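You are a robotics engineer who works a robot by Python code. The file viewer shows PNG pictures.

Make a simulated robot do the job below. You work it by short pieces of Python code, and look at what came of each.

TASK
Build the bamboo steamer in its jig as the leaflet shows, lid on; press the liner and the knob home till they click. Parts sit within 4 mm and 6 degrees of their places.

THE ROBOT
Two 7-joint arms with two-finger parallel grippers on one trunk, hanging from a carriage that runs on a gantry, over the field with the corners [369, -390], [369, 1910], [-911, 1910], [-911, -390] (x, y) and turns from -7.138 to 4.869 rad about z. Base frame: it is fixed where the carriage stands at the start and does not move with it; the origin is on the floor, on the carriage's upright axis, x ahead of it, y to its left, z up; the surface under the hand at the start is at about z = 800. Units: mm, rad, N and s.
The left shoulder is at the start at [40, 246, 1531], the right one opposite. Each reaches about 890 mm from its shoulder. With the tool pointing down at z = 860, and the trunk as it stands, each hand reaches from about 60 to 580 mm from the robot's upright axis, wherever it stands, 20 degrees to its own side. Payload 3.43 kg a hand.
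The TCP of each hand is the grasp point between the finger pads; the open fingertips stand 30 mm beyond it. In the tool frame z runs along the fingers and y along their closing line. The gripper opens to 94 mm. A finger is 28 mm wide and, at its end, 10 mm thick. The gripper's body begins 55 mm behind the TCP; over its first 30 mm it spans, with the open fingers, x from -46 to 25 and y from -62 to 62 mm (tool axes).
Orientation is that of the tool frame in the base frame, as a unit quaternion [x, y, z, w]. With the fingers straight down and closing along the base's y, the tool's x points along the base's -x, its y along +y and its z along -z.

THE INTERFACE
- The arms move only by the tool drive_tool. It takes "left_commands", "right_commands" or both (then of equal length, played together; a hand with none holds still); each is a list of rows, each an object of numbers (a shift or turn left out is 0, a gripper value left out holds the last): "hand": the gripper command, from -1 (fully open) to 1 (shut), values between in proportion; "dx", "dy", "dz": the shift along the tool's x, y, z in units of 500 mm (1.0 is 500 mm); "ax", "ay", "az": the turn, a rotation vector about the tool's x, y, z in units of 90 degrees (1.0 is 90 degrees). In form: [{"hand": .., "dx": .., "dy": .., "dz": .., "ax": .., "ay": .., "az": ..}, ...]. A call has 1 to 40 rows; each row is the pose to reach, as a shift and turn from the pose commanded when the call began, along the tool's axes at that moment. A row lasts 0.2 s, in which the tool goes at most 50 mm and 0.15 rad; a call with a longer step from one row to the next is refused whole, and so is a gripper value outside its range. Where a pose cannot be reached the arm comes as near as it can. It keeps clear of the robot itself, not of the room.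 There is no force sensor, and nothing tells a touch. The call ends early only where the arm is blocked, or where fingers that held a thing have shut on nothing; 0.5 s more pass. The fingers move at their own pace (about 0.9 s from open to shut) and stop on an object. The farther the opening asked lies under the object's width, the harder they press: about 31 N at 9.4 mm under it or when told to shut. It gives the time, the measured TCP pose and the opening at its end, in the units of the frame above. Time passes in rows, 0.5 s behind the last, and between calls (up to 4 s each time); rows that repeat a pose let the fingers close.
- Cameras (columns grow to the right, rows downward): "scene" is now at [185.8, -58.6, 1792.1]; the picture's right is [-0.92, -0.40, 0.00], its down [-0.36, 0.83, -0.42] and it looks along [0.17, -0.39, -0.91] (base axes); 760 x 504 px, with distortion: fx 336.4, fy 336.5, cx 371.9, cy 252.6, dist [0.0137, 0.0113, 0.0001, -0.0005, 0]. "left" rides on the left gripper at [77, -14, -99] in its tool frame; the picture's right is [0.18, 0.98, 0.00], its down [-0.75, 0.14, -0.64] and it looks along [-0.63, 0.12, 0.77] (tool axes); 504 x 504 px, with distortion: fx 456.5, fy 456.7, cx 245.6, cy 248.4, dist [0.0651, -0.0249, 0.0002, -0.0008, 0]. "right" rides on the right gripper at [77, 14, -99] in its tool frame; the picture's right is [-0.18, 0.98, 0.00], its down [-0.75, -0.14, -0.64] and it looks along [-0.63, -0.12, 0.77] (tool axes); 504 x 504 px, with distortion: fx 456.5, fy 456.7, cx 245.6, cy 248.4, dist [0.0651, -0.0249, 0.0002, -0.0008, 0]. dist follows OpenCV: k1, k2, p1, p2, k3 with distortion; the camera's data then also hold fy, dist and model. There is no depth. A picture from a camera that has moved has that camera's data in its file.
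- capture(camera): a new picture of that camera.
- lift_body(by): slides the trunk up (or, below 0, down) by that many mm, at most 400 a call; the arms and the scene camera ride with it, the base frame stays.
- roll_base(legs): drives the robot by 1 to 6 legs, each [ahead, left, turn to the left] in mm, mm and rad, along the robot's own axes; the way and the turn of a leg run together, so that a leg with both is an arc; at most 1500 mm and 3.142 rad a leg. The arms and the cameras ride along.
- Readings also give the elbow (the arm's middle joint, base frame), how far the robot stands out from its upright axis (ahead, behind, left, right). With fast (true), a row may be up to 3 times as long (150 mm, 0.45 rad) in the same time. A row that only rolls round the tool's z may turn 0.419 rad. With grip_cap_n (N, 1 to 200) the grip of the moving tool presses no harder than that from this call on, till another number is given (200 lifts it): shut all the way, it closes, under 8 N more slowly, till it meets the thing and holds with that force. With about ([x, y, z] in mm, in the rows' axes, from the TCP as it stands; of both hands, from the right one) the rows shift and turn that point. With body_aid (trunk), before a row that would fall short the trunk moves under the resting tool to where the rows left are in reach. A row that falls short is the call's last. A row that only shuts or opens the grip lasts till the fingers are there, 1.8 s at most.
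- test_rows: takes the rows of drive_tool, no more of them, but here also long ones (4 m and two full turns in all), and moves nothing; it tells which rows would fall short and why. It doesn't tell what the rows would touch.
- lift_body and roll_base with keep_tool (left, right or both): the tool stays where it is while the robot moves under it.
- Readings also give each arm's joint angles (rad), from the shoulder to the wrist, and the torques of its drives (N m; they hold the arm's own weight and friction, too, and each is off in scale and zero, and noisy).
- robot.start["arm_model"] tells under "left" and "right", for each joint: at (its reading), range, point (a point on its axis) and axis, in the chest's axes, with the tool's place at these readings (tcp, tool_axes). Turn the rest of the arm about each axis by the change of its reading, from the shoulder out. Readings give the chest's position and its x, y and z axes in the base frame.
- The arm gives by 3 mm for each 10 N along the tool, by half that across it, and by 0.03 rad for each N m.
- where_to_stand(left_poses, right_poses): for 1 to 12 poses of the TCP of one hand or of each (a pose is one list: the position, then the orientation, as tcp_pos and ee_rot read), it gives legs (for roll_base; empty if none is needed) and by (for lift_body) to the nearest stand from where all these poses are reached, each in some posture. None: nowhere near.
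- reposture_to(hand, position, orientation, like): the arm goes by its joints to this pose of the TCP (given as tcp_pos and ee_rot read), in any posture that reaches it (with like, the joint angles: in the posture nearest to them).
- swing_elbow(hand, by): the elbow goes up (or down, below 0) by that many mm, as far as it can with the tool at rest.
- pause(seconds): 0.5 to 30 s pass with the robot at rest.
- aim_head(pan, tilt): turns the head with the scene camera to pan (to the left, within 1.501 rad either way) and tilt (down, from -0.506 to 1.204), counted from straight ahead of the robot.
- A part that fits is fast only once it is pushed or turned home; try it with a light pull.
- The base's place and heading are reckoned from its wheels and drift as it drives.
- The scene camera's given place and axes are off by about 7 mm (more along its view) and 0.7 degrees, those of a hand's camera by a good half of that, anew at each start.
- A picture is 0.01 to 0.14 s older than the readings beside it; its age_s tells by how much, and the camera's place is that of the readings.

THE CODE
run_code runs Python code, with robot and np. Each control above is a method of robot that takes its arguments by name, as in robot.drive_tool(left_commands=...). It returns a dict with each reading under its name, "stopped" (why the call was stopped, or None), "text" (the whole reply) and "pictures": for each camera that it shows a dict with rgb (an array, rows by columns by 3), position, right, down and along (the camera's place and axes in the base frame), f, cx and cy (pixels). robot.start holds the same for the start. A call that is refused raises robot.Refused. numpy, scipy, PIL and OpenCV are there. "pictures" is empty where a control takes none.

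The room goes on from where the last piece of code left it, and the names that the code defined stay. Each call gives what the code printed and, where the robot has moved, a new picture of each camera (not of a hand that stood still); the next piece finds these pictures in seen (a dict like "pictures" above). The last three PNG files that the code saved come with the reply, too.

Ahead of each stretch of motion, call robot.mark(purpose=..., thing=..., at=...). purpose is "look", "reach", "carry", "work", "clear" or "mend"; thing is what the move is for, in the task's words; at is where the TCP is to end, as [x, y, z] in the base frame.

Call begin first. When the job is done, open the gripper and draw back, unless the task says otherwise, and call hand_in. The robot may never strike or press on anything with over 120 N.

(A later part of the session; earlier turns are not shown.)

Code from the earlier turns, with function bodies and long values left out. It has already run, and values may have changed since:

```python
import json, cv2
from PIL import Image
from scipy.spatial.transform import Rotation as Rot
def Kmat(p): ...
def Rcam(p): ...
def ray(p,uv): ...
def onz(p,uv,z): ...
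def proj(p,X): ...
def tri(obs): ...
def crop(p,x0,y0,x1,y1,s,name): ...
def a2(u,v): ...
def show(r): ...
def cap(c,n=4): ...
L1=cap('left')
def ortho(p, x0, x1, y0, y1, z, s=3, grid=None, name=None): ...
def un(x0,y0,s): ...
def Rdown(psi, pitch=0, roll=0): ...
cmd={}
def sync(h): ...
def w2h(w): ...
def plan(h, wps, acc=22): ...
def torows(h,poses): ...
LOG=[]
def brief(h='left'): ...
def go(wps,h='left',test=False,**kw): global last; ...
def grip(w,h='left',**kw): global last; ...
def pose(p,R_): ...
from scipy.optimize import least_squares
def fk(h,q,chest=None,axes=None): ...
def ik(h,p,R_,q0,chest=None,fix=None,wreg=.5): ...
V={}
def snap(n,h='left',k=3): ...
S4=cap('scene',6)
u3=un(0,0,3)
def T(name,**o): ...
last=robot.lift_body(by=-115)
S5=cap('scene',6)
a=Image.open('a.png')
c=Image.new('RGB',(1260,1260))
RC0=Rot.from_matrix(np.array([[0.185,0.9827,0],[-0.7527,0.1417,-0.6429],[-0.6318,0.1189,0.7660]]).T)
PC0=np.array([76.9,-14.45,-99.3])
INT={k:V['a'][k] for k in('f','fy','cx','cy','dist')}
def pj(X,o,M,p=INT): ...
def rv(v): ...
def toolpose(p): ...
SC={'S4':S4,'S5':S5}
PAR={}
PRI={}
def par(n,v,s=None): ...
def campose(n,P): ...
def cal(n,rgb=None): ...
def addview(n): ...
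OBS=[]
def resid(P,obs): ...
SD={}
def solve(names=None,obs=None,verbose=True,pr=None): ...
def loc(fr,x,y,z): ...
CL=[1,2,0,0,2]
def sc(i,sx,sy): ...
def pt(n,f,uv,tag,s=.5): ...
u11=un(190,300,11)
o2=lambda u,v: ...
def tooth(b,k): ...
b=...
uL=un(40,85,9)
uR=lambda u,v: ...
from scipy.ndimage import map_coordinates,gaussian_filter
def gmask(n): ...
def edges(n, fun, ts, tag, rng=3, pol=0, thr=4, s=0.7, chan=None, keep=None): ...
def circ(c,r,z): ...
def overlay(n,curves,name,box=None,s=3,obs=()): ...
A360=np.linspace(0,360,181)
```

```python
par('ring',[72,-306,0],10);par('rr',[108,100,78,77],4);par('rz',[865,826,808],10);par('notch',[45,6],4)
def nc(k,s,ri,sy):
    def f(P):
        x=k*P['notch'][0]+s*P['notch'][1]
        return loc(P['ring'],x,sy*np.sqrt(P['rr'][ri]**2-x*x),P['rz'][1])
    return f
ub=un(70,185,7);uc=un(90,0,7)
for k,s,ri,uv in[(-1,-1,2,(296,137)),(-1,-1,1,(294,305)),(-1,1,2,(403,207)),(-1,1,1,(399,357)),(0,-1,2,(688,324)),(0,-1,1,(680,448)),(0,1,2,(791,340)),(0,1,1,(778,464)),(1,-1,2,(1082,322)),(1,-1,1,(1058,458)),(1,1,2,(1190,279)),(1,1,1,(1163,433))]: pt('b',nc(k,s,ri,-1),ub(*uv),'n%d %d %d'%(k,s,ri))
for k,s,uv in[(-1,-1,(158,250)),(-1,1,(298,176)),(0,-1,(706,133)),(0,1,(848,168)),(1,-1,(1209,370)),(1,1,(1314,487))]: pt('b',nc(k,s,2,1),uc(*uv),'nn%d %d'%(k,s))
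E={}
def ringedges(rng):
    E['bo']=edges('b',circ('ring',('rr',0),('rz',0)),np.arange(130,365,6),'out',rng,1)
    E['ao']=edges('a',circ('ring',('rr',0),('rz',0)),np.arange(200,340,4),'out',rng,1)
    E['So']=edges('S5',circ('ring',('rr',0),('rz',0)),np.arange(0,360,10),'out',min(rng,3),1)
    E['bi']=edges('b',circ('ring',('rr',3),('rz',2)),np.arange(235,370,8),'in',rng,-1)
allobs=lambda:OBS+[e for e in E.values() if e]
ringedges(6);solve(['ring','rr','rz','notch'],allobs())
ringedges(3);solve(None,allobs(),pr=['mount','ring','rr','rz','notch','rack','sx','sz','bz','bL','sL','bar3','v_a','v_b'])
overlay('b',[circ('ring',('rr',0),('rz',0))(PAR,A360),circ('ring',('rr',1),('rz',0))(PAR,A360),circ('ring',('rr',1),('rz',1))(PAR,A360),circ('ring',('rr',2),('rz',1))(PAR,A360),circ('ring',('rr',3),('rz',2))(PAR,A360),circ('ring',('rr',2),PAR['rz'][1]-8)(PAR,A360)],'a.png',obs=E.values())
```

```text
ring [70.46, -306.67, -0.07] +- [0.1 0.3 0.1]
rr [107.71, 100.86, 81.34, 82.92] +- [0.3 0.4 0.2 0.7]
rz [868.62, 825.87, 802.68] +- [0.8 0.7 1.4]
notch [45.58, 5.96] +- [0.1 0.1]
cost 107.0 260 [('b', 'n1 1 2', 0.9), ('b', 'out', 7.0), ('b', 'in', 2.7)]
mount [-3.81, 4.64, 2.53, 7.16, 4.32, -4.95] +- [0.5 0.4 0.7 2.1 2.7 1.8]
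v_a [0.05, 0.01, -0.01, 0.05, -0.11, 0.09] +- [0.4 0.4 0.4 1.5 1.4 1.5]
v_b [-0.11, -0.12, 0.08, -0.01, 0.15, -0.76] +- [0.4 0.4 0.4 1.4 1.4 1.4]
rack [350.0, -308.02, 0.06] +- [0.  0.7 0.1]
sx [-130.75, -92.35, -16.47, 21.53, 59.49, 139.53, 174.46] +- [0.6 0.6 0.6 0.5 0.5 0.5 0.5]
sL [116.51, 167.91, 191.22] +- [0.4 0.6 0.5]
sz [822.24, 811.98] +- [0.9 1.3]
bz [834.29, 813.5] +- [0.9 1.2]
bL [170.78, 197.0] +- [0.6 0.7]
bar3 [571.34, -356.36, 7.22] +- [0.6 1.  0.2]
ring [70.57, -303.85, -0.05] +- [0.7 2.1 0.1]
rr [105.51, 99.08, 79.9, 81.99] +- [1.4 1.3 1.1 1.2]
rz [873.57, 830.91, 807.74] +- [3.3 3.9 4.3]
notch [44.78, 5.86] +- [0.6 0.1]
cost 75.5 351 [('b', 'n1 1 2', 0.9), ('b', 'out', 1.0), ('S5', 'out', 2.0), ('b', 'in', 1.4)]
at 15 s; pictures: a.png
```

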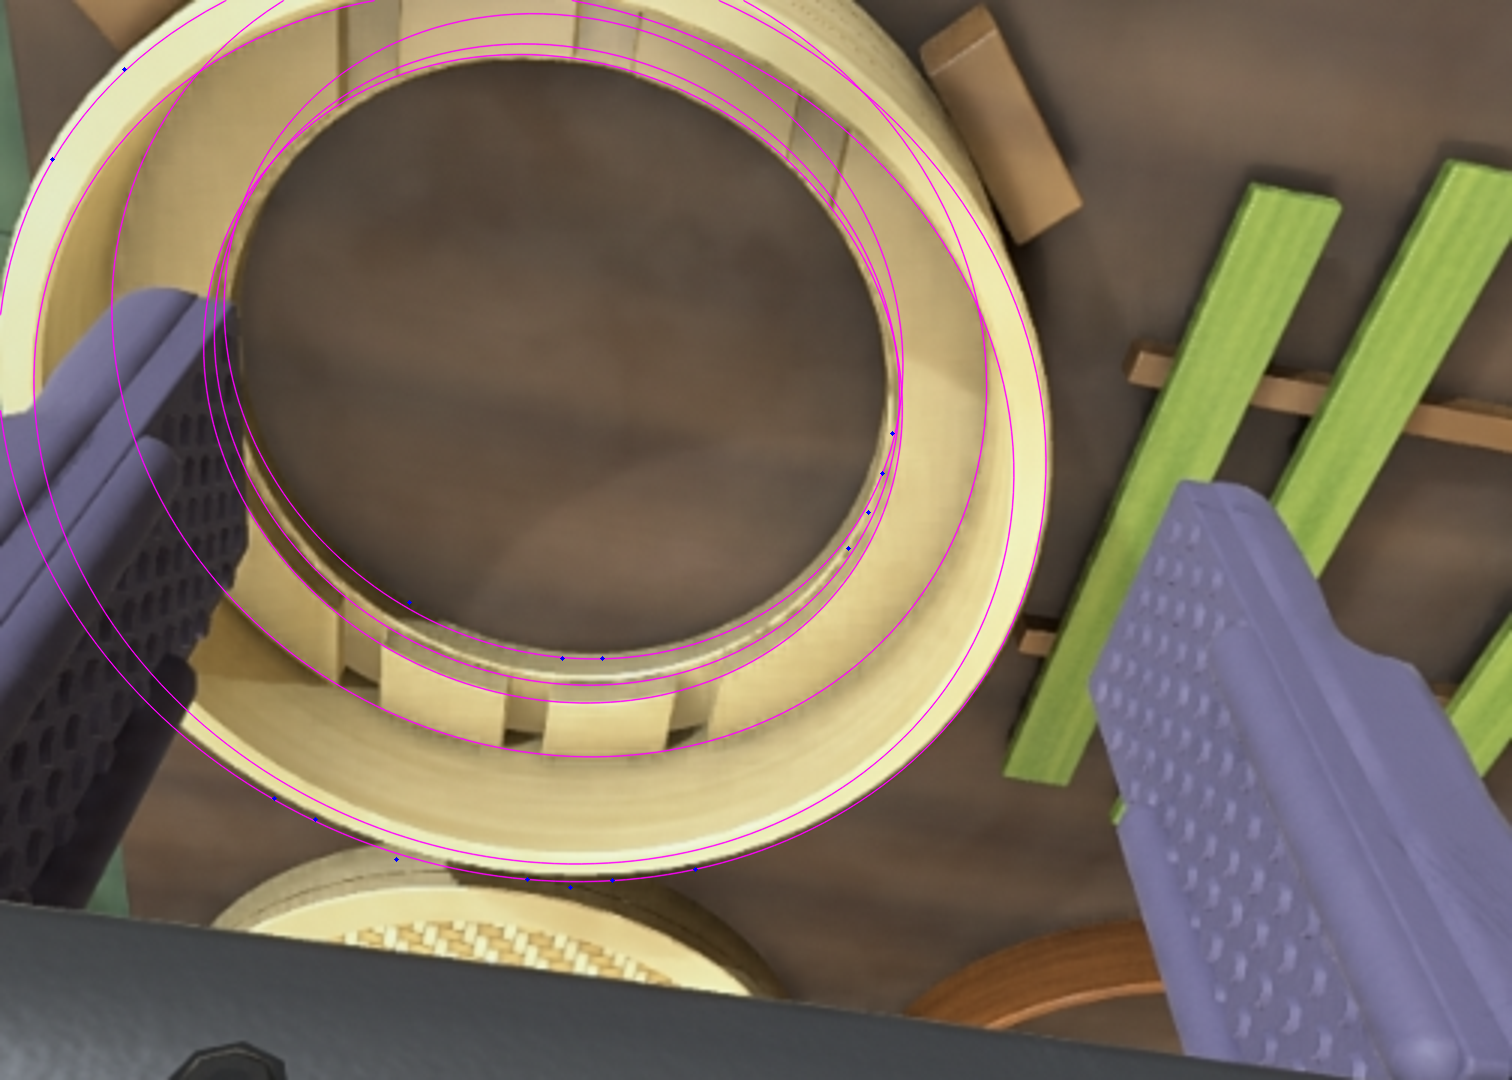

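```python
par('ring',[71,-306.5,0],10);par('rr',[108.5,100.5,81,80],4);par('rz',[865,826,808],10)
def ringedges(rng):
    E['bo']=edges('b',circ('ring',('rr',0),('rz',0)),np.arange(130,365,6),'out',rng,-1)
    E['ao']=edges('a',circ('ring',('rr',0),('rz',0)),np.arange(200,340,4),'out',rng,-1)
    E['So']=edges('S5',circ('ring',lambda P:P['rr'][0]+P['sb'][0],('rz',0)),np.arange(0,360,10),'out',min(rng,3),-1)
    E['bi']=edges('b',circ('ring',('rr',3),('rz',2)),np.arange(235,370,8),'in',rng,1)
    E['Si']=edges('S5',circ('ring',lambda P:P['rr'][3]-P['sb'][0],('rz',2)),np.arange(180,360,10),'in',2,1)
par('sb',0,.5)
ringedges(6);solve(['ring','rr','rz','notch'],allobs(),verbose=False)
ringedges(3);solve(None,allobs(),pr=['mount','ring','rr','rz','notch','rack','sx','sz','bz','bL','sL','bar3','v_a','v_b','sb'])
overlay('b',[circ('ring',('rr',0),('rz',0))(PAR,A360),circ('ring',('rr',1),('rz',0))(PAR,A360),circ('ring',('rr',1),('rz',1))(PAR,A360),circ('ring',('rr',2),('rz',1))(PAR,A360),circ('ring',('rr',2),PAR['rz'][1]-8)(PAR,A360)],'a.png',obs=E.values())
def boxc(fr,x,y,hw,hl,z0,z1):
    X=np.array([-1,1,1,-1,-1])*hw+x;Y=np.array([-1,-1,1,1,-1])*hl+y
    return [loc(fr,X,Y,z0),loc(fr,X,Y,z1)]
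overlay('e',boxc(PAR['rack'],PAR['sx'][6],0,5,PAR['bL'][1]/2,PAR['bz'][0]-16,PAR['bz'][0])+boxc(PAR['bar3'],0,0,5,PAR['bL'][0]/2,PAR['bz'][1]-16,PAR['bz'][1]),'b.png',(130,70,350,340),5)
```

```text
mount [-3.48, 4.68, 2.64, 7.3, 2.08, -4.77] +- [0.5 0.4 0.7 2.  2.3 1.6]
v_a [0.05, -0.03, 0.0, -0.08, -0.13, -0.16] +- [0.4 0.4 0.4 1.4 1.4 1.4]
v_b [0.03, -0.06, -0.12, 0.01, -0.17, -0.51] +- [0.4 0.4 0.4 1.3 1.3 1.3]
rack [350.0, -308.37, 0.06] +- [0.  0.7 0.1]
sx [-130.85, -92.58, -16.6, 21.45, 59.41, 139.49, 174.43] +- [0.6 0.6 0.5 0.5 0.5 0.5 0.5]
sL [116.75, 168.22, 191.59] +- [0.4 0.5 0.5]
sz [822.46, 812.59] +- [0.9 1.2]
bz [834.43, 813.72] +- [0.9 1.1]
bL [171.09, 197.33] +- [0.6 0.6]
bar3 [571.34, -356.8, 7.23] +- [0.6 0.9 0.2]
ring [70.65, -305.69, -0.06] +- [0.5 0.6 0.1]
rr [108.31, 100.17, 80.76, 78.51] +- [0.3 0.4 0.3 0.5]
rz [867.0, 828.09, 807.99] +- [1.2 1.3 1.5]
notch [45.23, 5.92] +- [0.2 0.1]
sb [-0.3] +- [0.3]
cost 50.6 444 [('e', 'b7 n', 0.7), ('b', 'n1 1 2', 0.9)]
at 15 s; pictures: a.png, b.png
```

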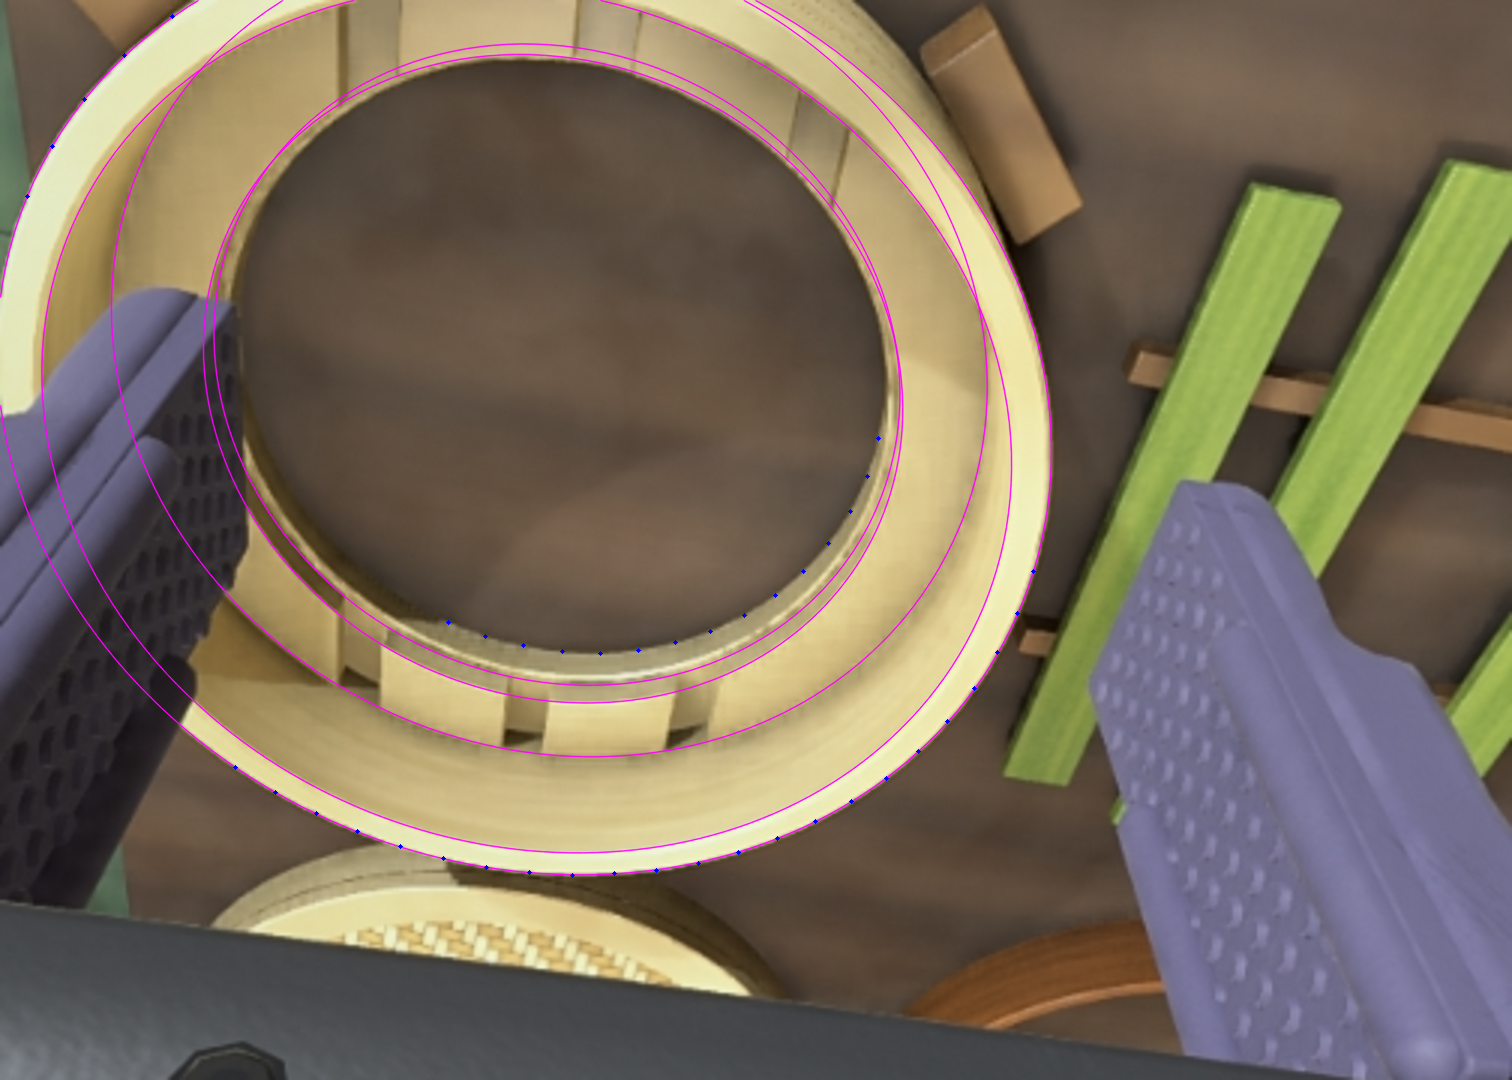

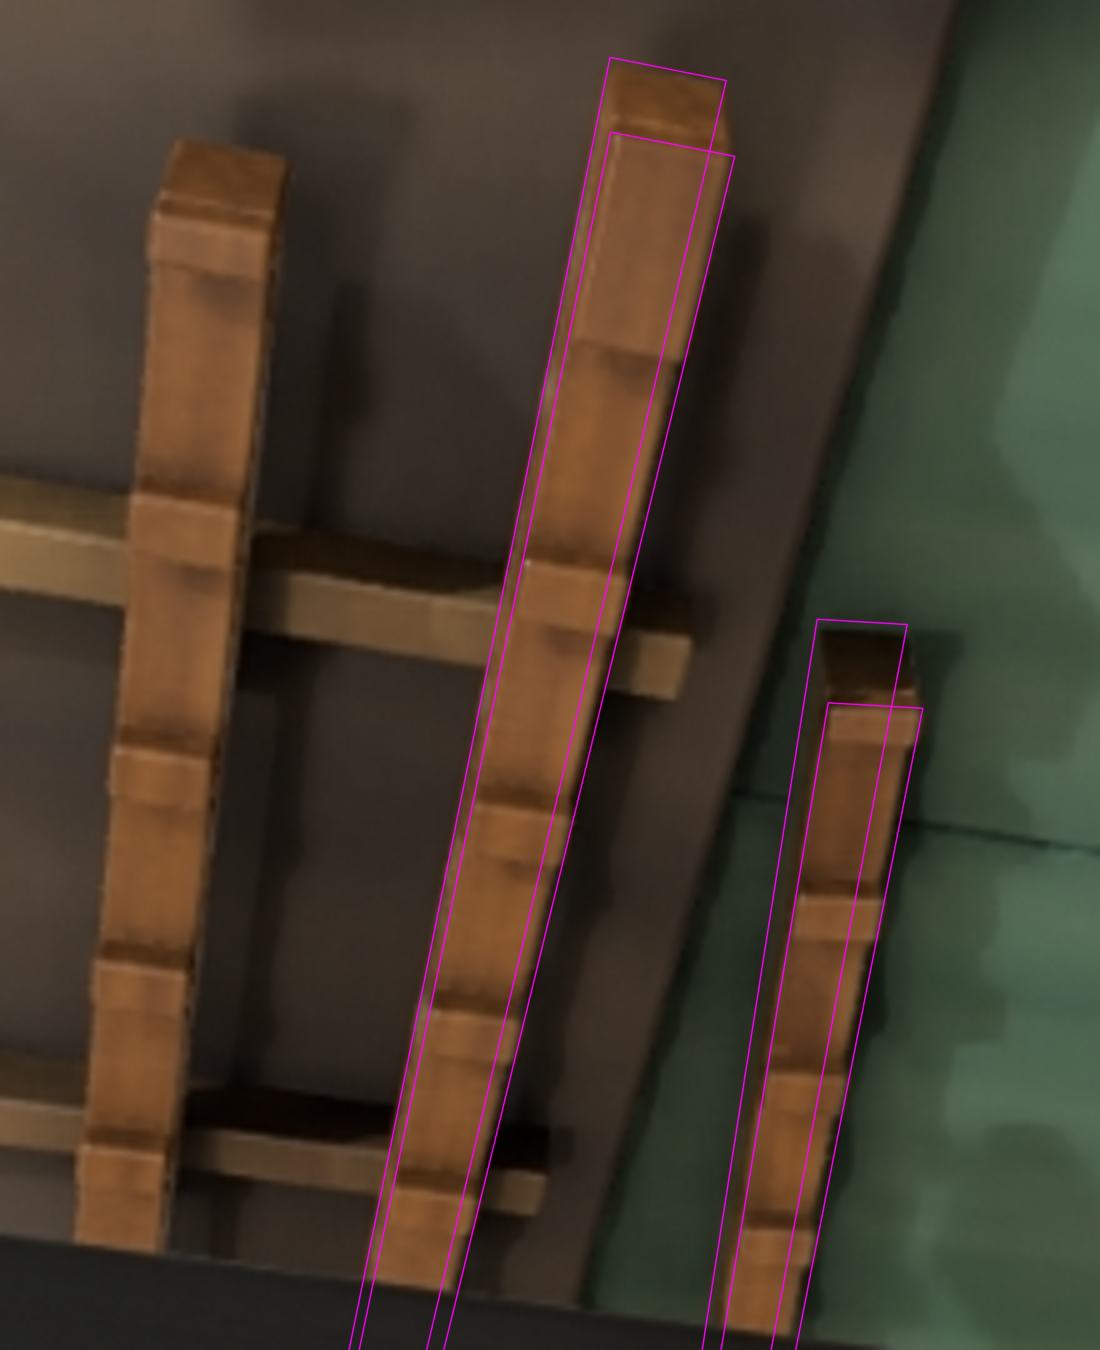

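```python
robot.mark(purpose="reach",thing="long bar",at=[524.4,-308.4,850.5])
go([dict(p=[524.4,-308.4,890],R=Rdown(90),w=27,r=15),dict(p=[524.4,-308.4,851],v=15)])
snap('f');addview('f')
def barc(fr,x,L,ztop):
    cs=boxc(fr,x,0,5,L/2,ztop-14,ztop-4)
    for k in range(-2,3): cs.append(boxc(fr,x,28*k,5,3,ztop,ztop)[0])
    return cs
overlay('f',barc(PAR['rack'],PAR['sx'][6],198,834.4)+barc(PAR['rack'],PAR['sx'][5],171,834.4)+barc(PAR['bar3'],0,171,813.7),'a.png')
```

```text
t 16.7 stop None tcp [524.1, -308.2, 849.9] cmd [ 524.4 -308.4  851. ] psi 90.16 z [-0.003, -0.0, -1.0] w 27.0 
  elbow [307.9, -34.4, 1078.0] q [-0.065, -0.047, 0.562, 1.641, 0.564, -1.562, -1.11] tau [4.29, 7.06, 0.44, 12.85, 0.19, 0.0, 0.08] chest [59.6, 14.4, 1416.3]
at 17 s; pictures: scene, left, a.png
```

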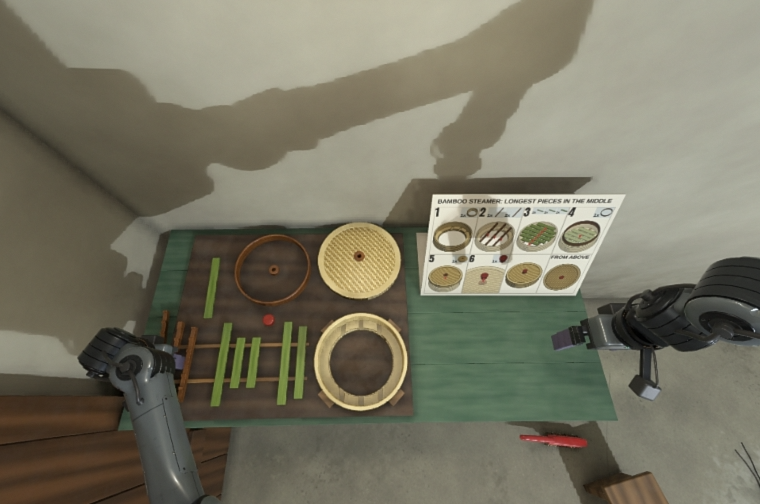

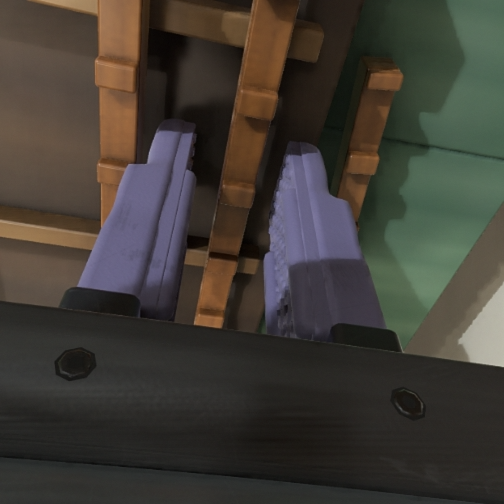

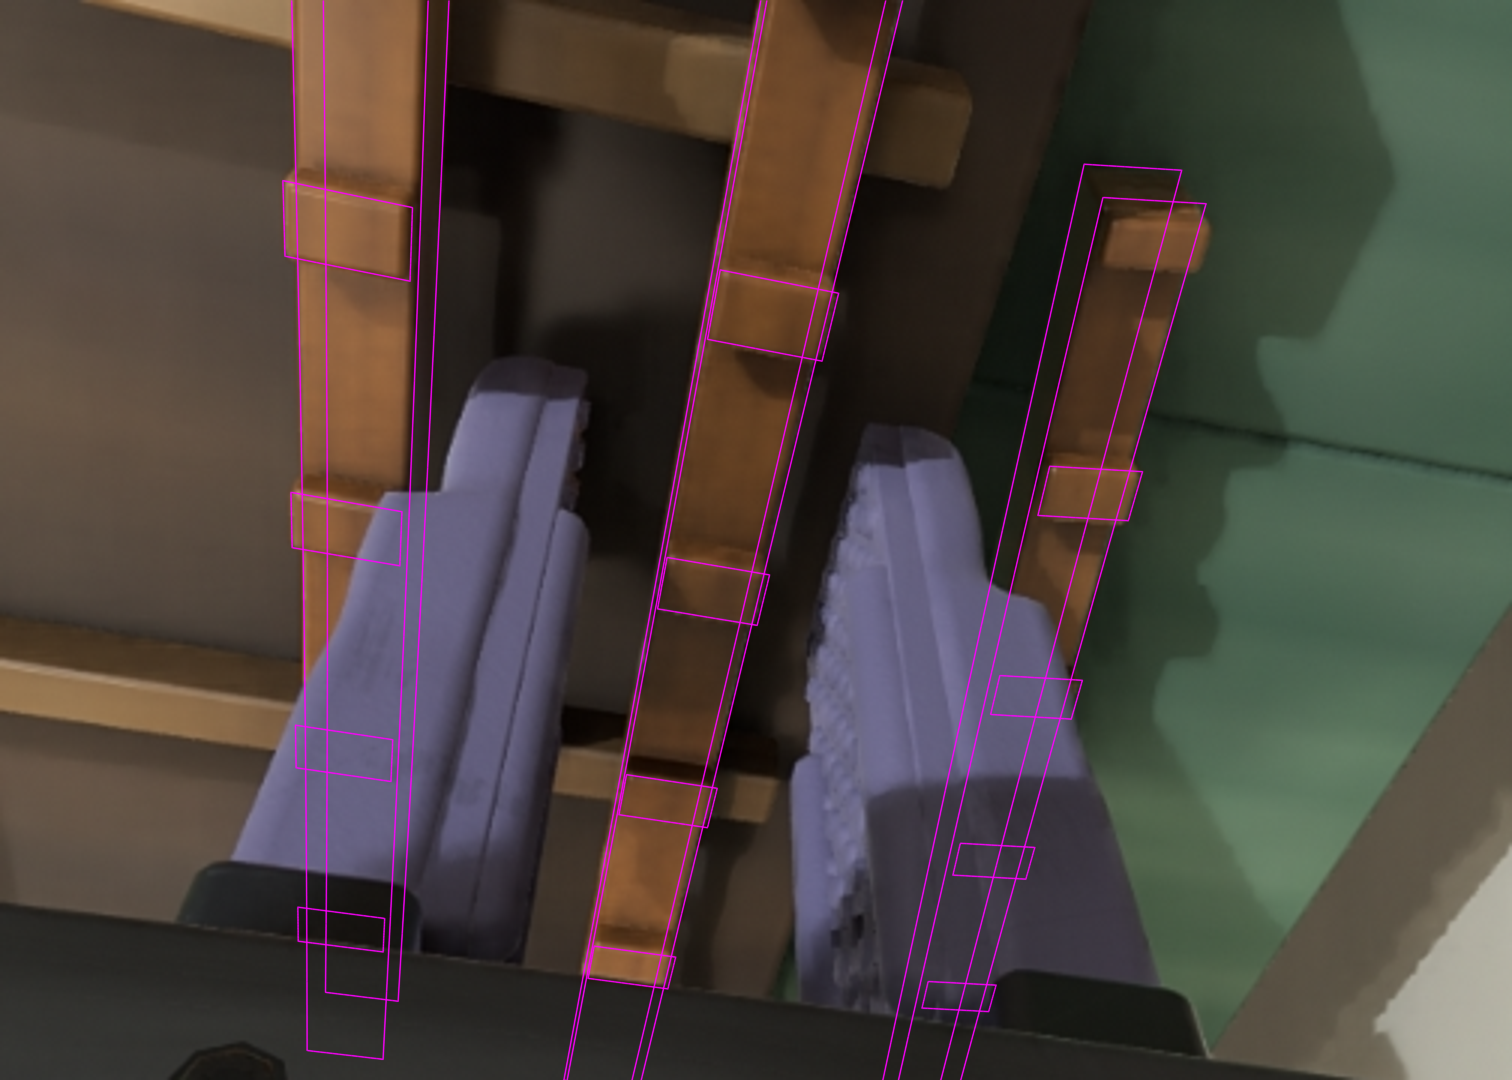

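```python
def go(wps,h='left',test=False,pre=None,**kw):
    global last
    w0=cmd[h][2]
    if pre is not None: cmd[h][2]=pre
    poses=plan(h,wps);rows=torows(h,poses)
    if pre is not None: rows=[{'hand':w2h(pre)}]+rows
    if test:
        cmd[h][2]=w0;print(len(rows),robot.test_rows(**{h+'_commands':rows})['text']);return
    last=robot.drive_tool(**{h+'_commands':rows},**kw);LOG.append({k:v for k,v in last.items() if k!='pictures'})
    cmd[h]=list(poses[-1])
    if last['stopped']: print(last['text']);sync(h)
    brief(h)
for b,d in[(6,{2:(771,315),3:(712,591),4:(666,800)}),(5,{2:(347,229)}),(7,{1:(1089,493)})]:
    for k,uv in d.items(): pt('f',tooth(b,k),u3(*uv),'b%d %s'%(b,k))
robot.mark(purpose="carry",thing="long bar",at=[70.6,-305.7,850])
W=[dict(p=[524.4,-308.4,915],v=30,r=35),dict(p=[70.8,-305.8,908])]
go(W,test=True,pre=0)
go(W,pre=0)
snap('g');addview('g')
def ringc():
    cs=[circ('ring',('rr',0),('rz',0))(PAR,A360),circ('ring',('rr',1),('rz',0))(PAR,A360),circ('ring',('rr',1),('rz',1))(PAR,A360),circ('ring',('rr',2),('rz',1))(PAR,A360)]
    for k in(-1,0,1):
        for s in(-1,1):
            for sy in(-1,1): cs.append(np.r_[nc(k,s,1,sy)(PAR),nc(k,s,2,sy)(PAR)])
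    return cs
def intool(n,cs):
    t,M=toolpose(V[n]);d=PAR['v_'+n];M=rv(d[3:])@M
    return [np.array(c)@M.T+t+d[:3] for c in cs]
heldbar=lambda L,dx=0,top=15.5:[np.c_[c[:,1]+dx,c[:,0],-c[:,2]] for c in barc([0,0,0],0,L,-top)]
overlay('g',ringc()+intool('g',heldbar(198)),'a.png')
```

```text
15 every row is in reach
t 20.6 stop None tcp [70.7, -306.1, 908.3] cmd [  70.8 -305.8  908. ] psi 90.16 z [-0.003, -0.0, -1.0] w 9.2 
  elbow [319.1, -60.4, 1079.3] q [0.04, 0.115, -0.911, 1.773, 0.665, -1.74, 0.272] tau [5.11, -8.77, 1.63, 11.97, 0.02, 0.11, 0.09] chest [59.7, 14.6, 1416.8]
at 21 s; pictures: scene, left, a.png
```

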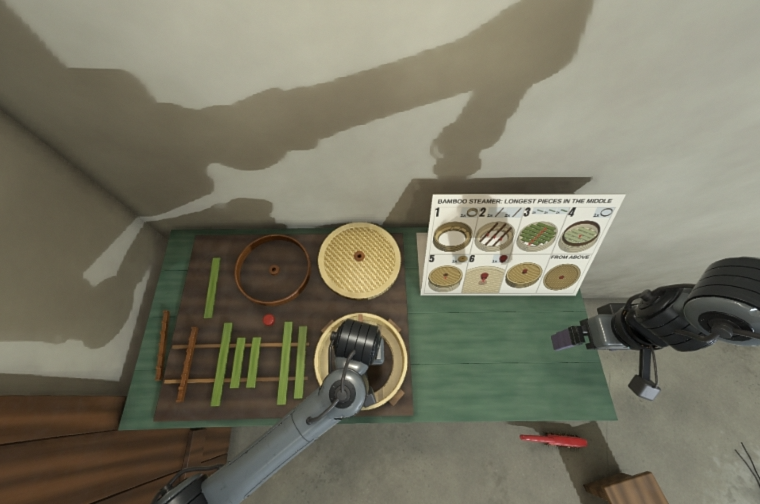

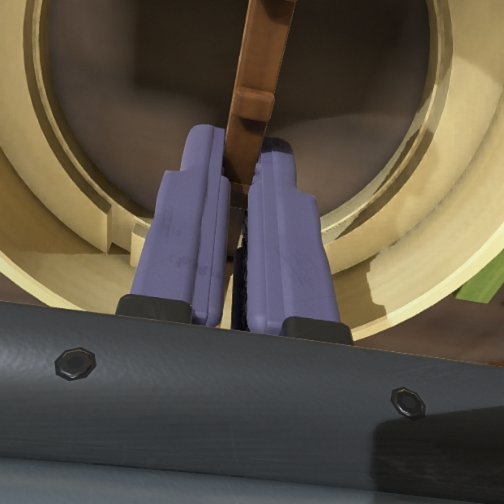

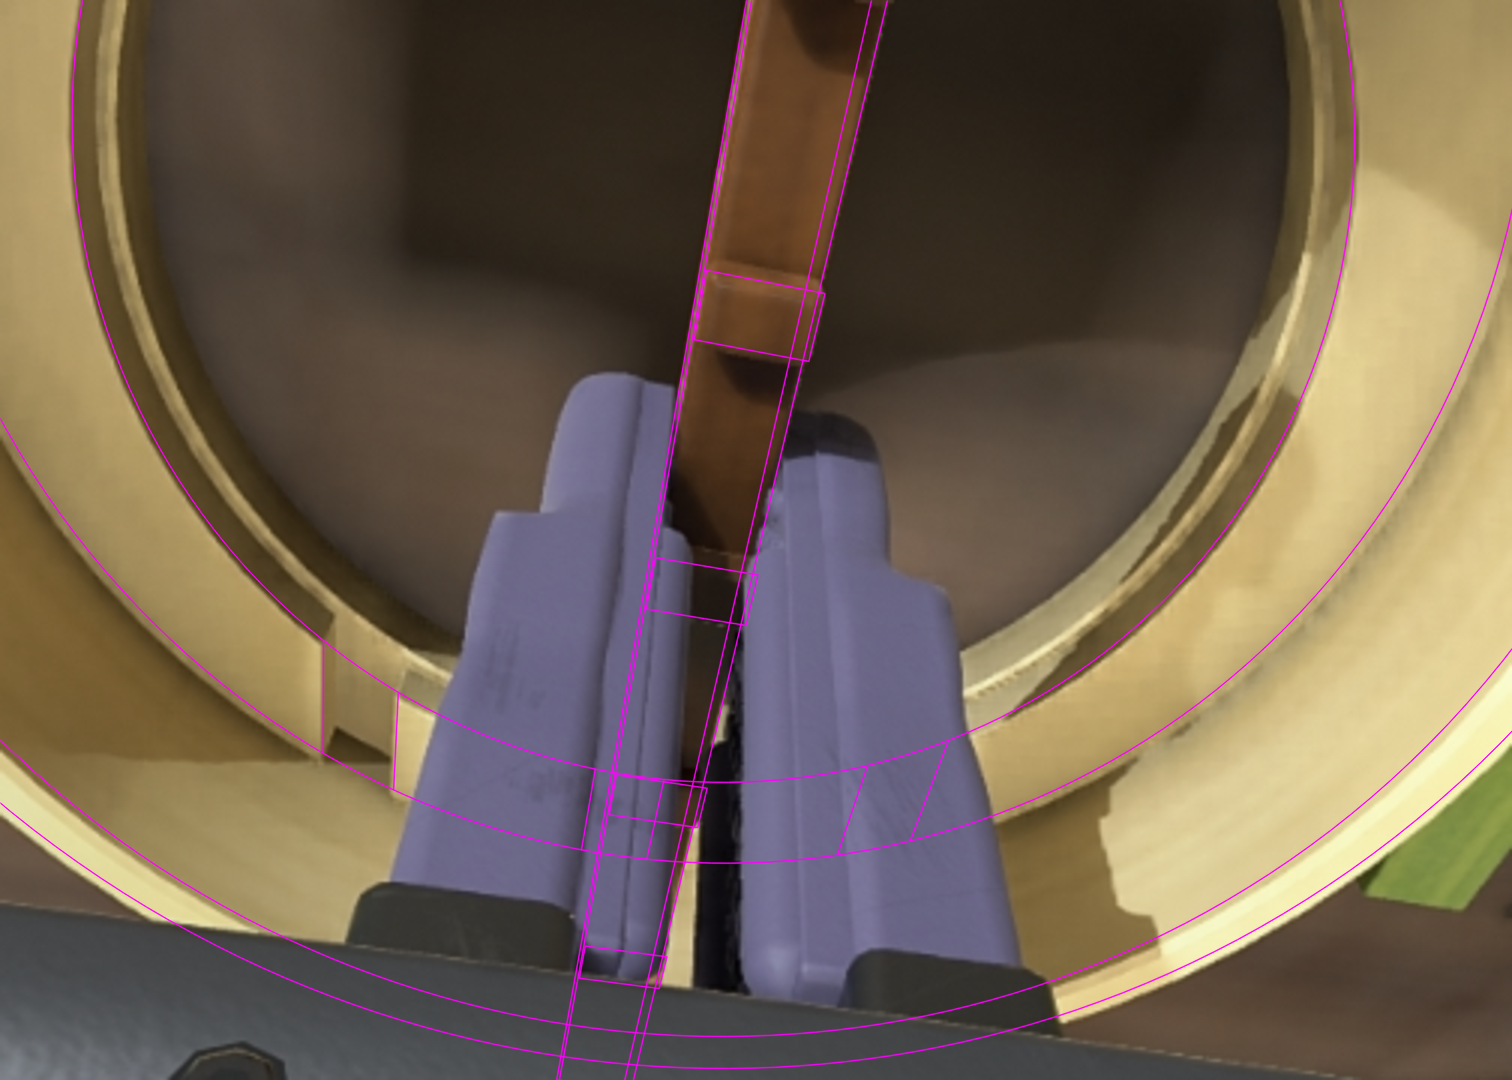

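```python
def rimedges(n,rng=3,inner=None):
    E[n+'o']=edges(n,circ('ring',('rr',0),('rz',0)),np.arange(0,360,2.5),'out',rng,-1,thr=10)
    if inner is not None: E[n+'i']=edges(n,circ('ring',('rr',3),('rz',2)),inner,'in',rng,1,thr=8)
rimedges('g',3,np.arange(180,400,6))
E['gl']=edges('g',circ('ring',('rr',2),('rz',1)),np.r_[np.arange(160,228,4),np.arange(315,335,4),np.arange(365,390,4)],'ledge',2,1)
for k,s,ri,uv in[(-1,-1,2,(324,642)),(-1,1,2,(399,692))]: pt('g',nc(k,s,ri,-1),u3(*uv),'n')
solve(None,allobs(),pr=['mount','ring','rr','rz','notch','rack','sx','sz','bz','bar3','v_g','v_b','v_f'])
def truetool(n):
    t,M=toolpose(V[n]);d=PAR['v_'+n];return t+d[:3],rv(d[3:])@M
def toolcam(n=None):
    o,M,i=campose('tool',PAR);p=dict(i);p.update(position=o,right=M[:,0],down=M[:,1],along=M[:,2])
    if n: p['rgb']=V[n]['rgb']
    return p
t,M=truetool('g');print(t,np.round(M,4).tolist())
tf,Mf=truetool('f');print('bar centre in tool at grasp',(tooth(6,3)(PAR)-tf)@Mf)
print(onz(toolcam(),[u3(762,316),u3(771,315)],15.5))
crop(V['g'],200,0,320,200,7,'a.png');crop(V['f'],200,0,320,200,7,'b.png')
def side(names,out):
    ims=[Image.open(n) for n in names];c=Image.new('RGB',(sum(i.width for i in ims),max(i.height for i in ims)));x=0
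    for i in ims: c.paste(i,(x,0));x+=i.width
    import os
    for n in names: os.remove(n)
    c.save(out)
side(['a.png','b.png'],'c.png')
```

```text
mount [-3.38, 4.7, 2.71, 7.83, 1.23, -5.42] +- [0.5 0.3 0.6 1.5 1.8 1.3]
v_b [0.01, -0.12, 0.23, -0.45, -0.04, -0.12] +- [0.3 0.4 0.3 1.3 1.2 1.3]
rack [350.0, -308.51, 0.09] +- [0.  0.5 0.1]
sx [-130.89, -92.63, -16.63, 21.42, 59.35, 139.45, 174.38] +- [0.5 0.5 0.4 0.4 0.4 0.4 0.4]
sz [822.63, 812.71] +- [0.8 1.1]
bz [834.45, 813.7] +- [0.8 1. ]
bar3 [571.35, -356.91, 7.26] +- [0.5 0.7 0.2]
ring [70.61, -305.57, 0.01] +- [0.4 0.6 0.1]
rr [107.96, 100.05, 80.53, 78.33] +- [0.3 0.4 0.2 0.3]
rz [868.44, 829.29, 809.42] +- [0.9 0.9 1.1]
notch [45.09, 5.91] +- [0.2 0.1]
v_f [0.03, -0.14, 0.07, -0.03, 0.22, 0.45] +- [0.3 0.3 0.3 1.5 1.5 1.3]
v_g [-0.03, 0.03, -0.4, 0.0, 0.05, -0.26] +- [0.3 0.3 0.4 1.4 1.3 1.4]
cost 58.7 513 [('e', 'b7 n', 0.8), ('b', 'n1 1 2', 0.8), ('g', 'n', 0.8), ('g', 'n', 1.1)]
[  70.5 -305.1  907.9] [[-0.0015, 1.0, -0.0016], [1.0, 0.0015, 0.0009], [0.0009, -0.0016, -1.0]]
bar centre in tool at grasp [[ 0.3  1.  15.5]]
[[28.1  0.3 15.5]
 [28.4  1.  15.5]]
at 21 s; pictures: c.png
```

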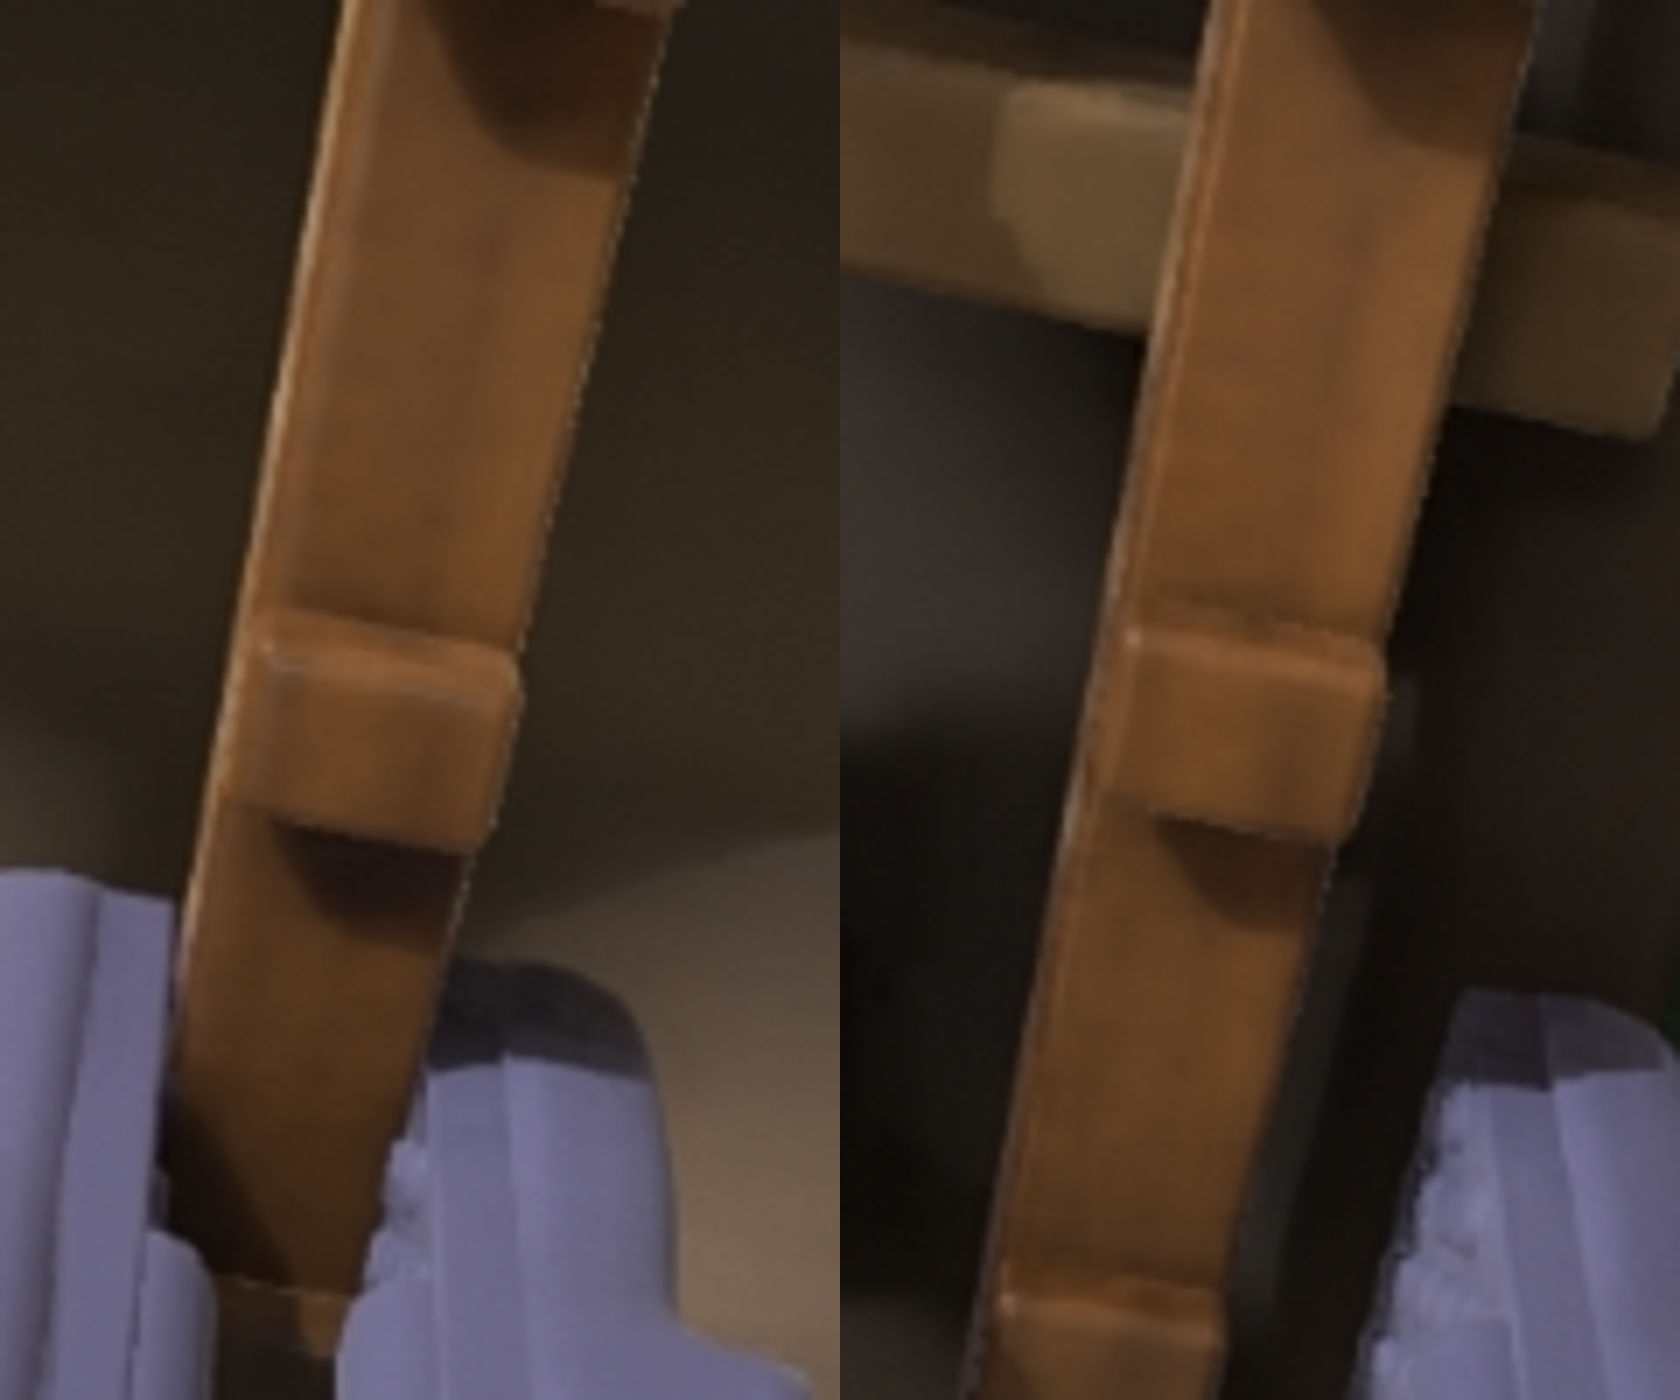

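```python
go([dict(p=[70.6,-306.2,902],v=8,r=3),dict(p=[70.6,-306.2,888],v=8)])
snap('h');addview('h')
overlay('h',ringc()+intool('h',heldbar(198)),'a.png')
```

```text
t 21.6 stop None tcp [69.2, -305.9, 888.8] cmd [  70.6 -306.2  888. ] psi 90.16 z [-0.003, -0.0, -1.0] w 9.2 
  elbow [307.8, -51.3, 1077.1] q [0.012, 0.084, -0.878, 1.712, 0.656, -1.677, 0.243] tau [5.28, -6.78, 0.11, 13.34, 0.1, 0.09, 0.12] chest [59.6, 14.7, 1416.8]
at 22 s; pictures: scene, left, a.png
```

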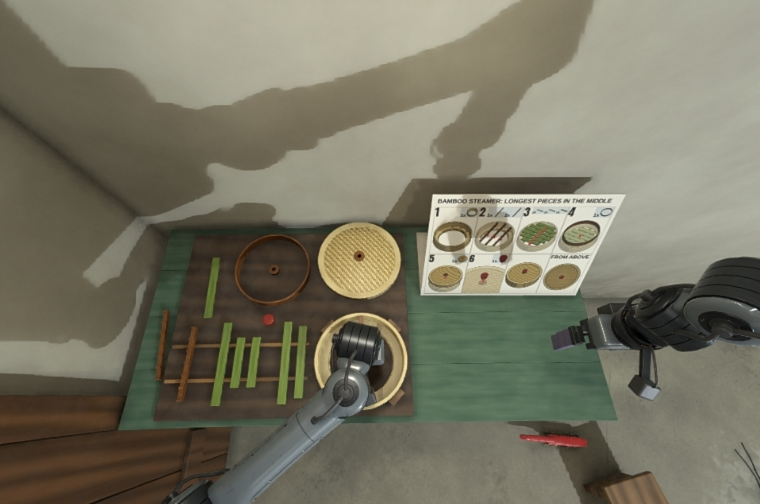

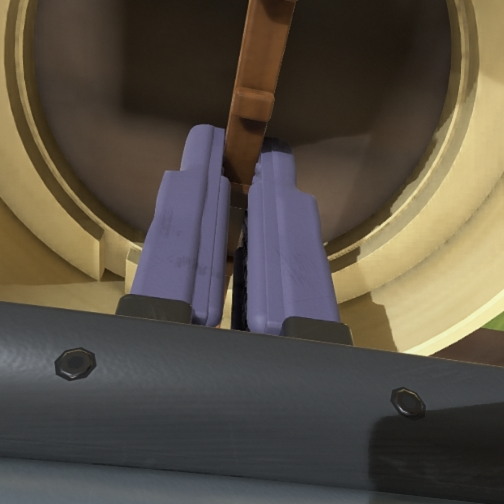

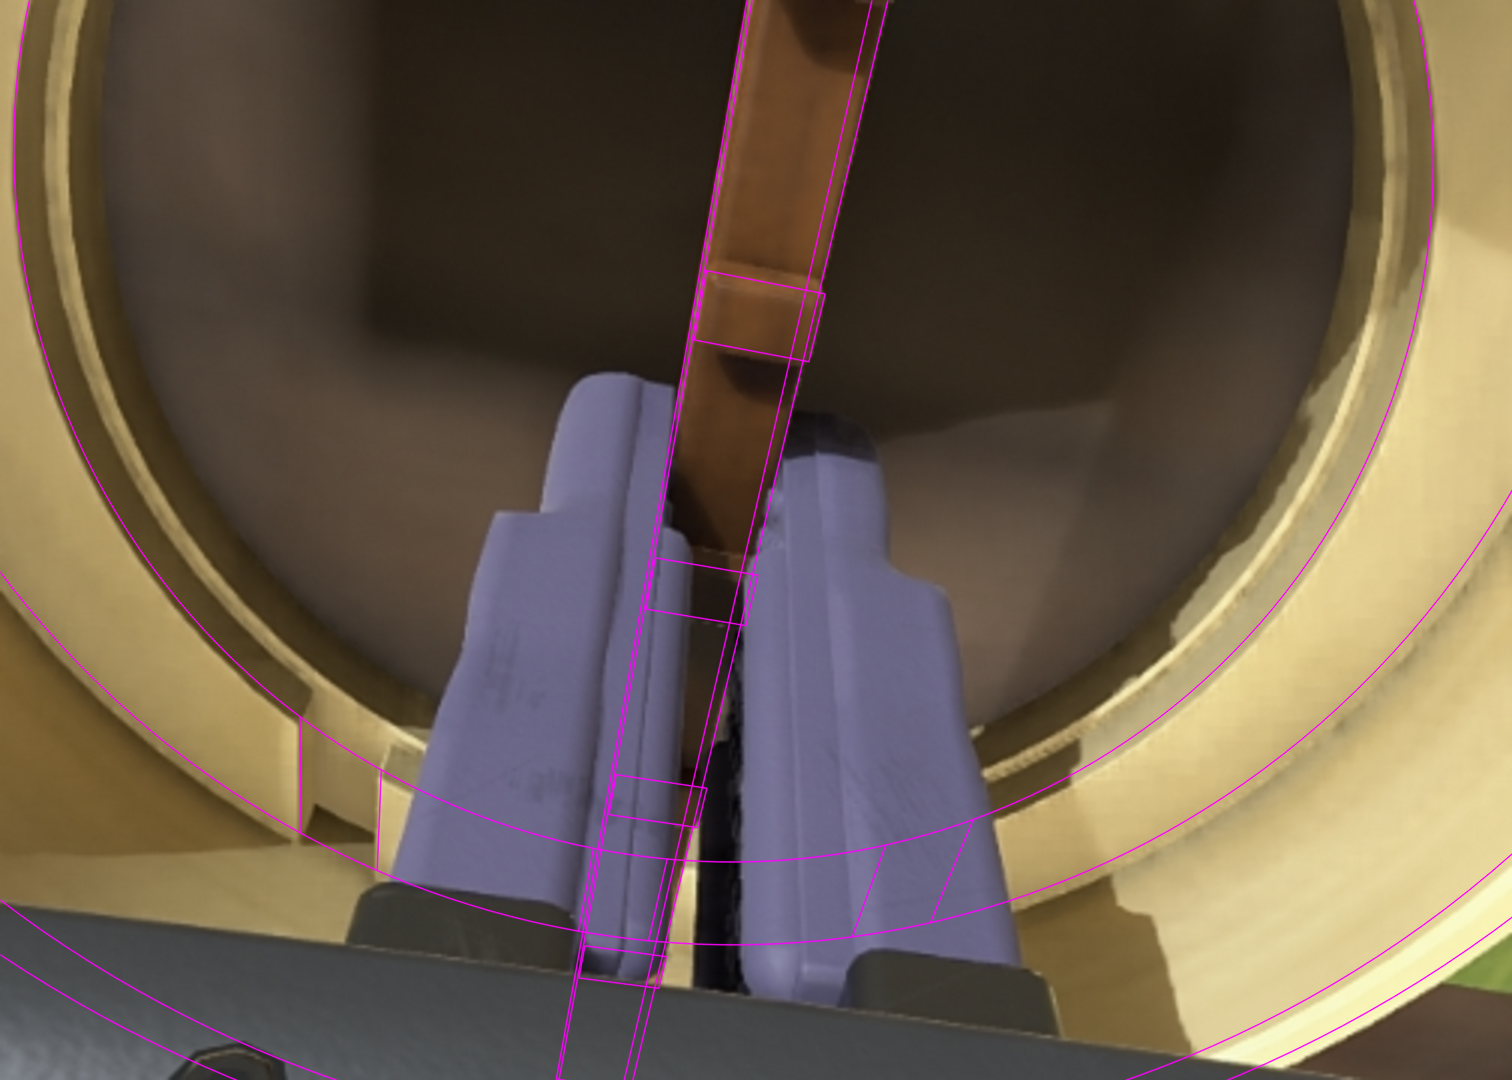

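```python
def ledgeedges(n,rng=3):
    E[n+'i']=edges(n,circ('ring',('rr',3),('rz',2)),np.arange(180,400,6),'in',rng,1,thr=8)
    E[n+'l']=edges(n,circ('ring',('rr',2),('rz',1)),np.r_[np.arange(160,228,4),np.arange(315,335,4),np.arange(365,390,4)],'ledge',rng,1)
def locate(n):
    solve(['v_'+n],[o for o in allobs() if o[0]==n]);t,M=truetool(n)
    print('true',np.round(t,2).tolist(),'true-cmd',np.round(t-V[n]['cmd'][0],2).tolist(),'psi %.2f'%np.degrees(np.arctan2(M[1,0],M[0,0])));return t,M
ledgeedges('h');pt('h',nc(-1,-1,2,-1),u3(297,716),'n');pt('h',nc(-1,1,2,-1),u3(379,769),'n')
t,M=locate('h')
dx=float(np.clip(70.4-t[0],-1,1))
go([dict(p=[70.6+dx,-306.2,866],v=14,r=3),dict(p=[70.6+dx,-306.2,851],v=6)])
snap('i');addview('i')
overlay('i',ringc()+intool('i',heldbar(198)),'a.png')
```

```text
v_h [-0.09, 0.29, -1.18, 0.53, 0.54, 1.15] +- [0.1 0.2 0.1 1.4 1.4 1.3]
cost 13.6 37 [('h', 'n', 1.6), ('h', 'n', 1.7)]
true [69.14, -305.89, 887.68] true-cmd [-1.46, 0.31, -0.32] psi 90.18
t 22.9 stop None tcp [72.1, -306.4, 853.3] cmd [  71.6 -306.2  851. ] psi 90.16 z [-0.003, -0.0, -1.0] w 9.2 
  elbow [294.7, -39.4, 1077.7] q [-0.038, 0.031, -0.806, 1.616, 0.628, -1.566, 0.195] tau [4.75, -6.7, 0.05, 11.07, 0.0, 0.58, 0.17] chest [60.6, 14.1, 1416.6]
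at 23 s; pictures: scene, left, a.png
```

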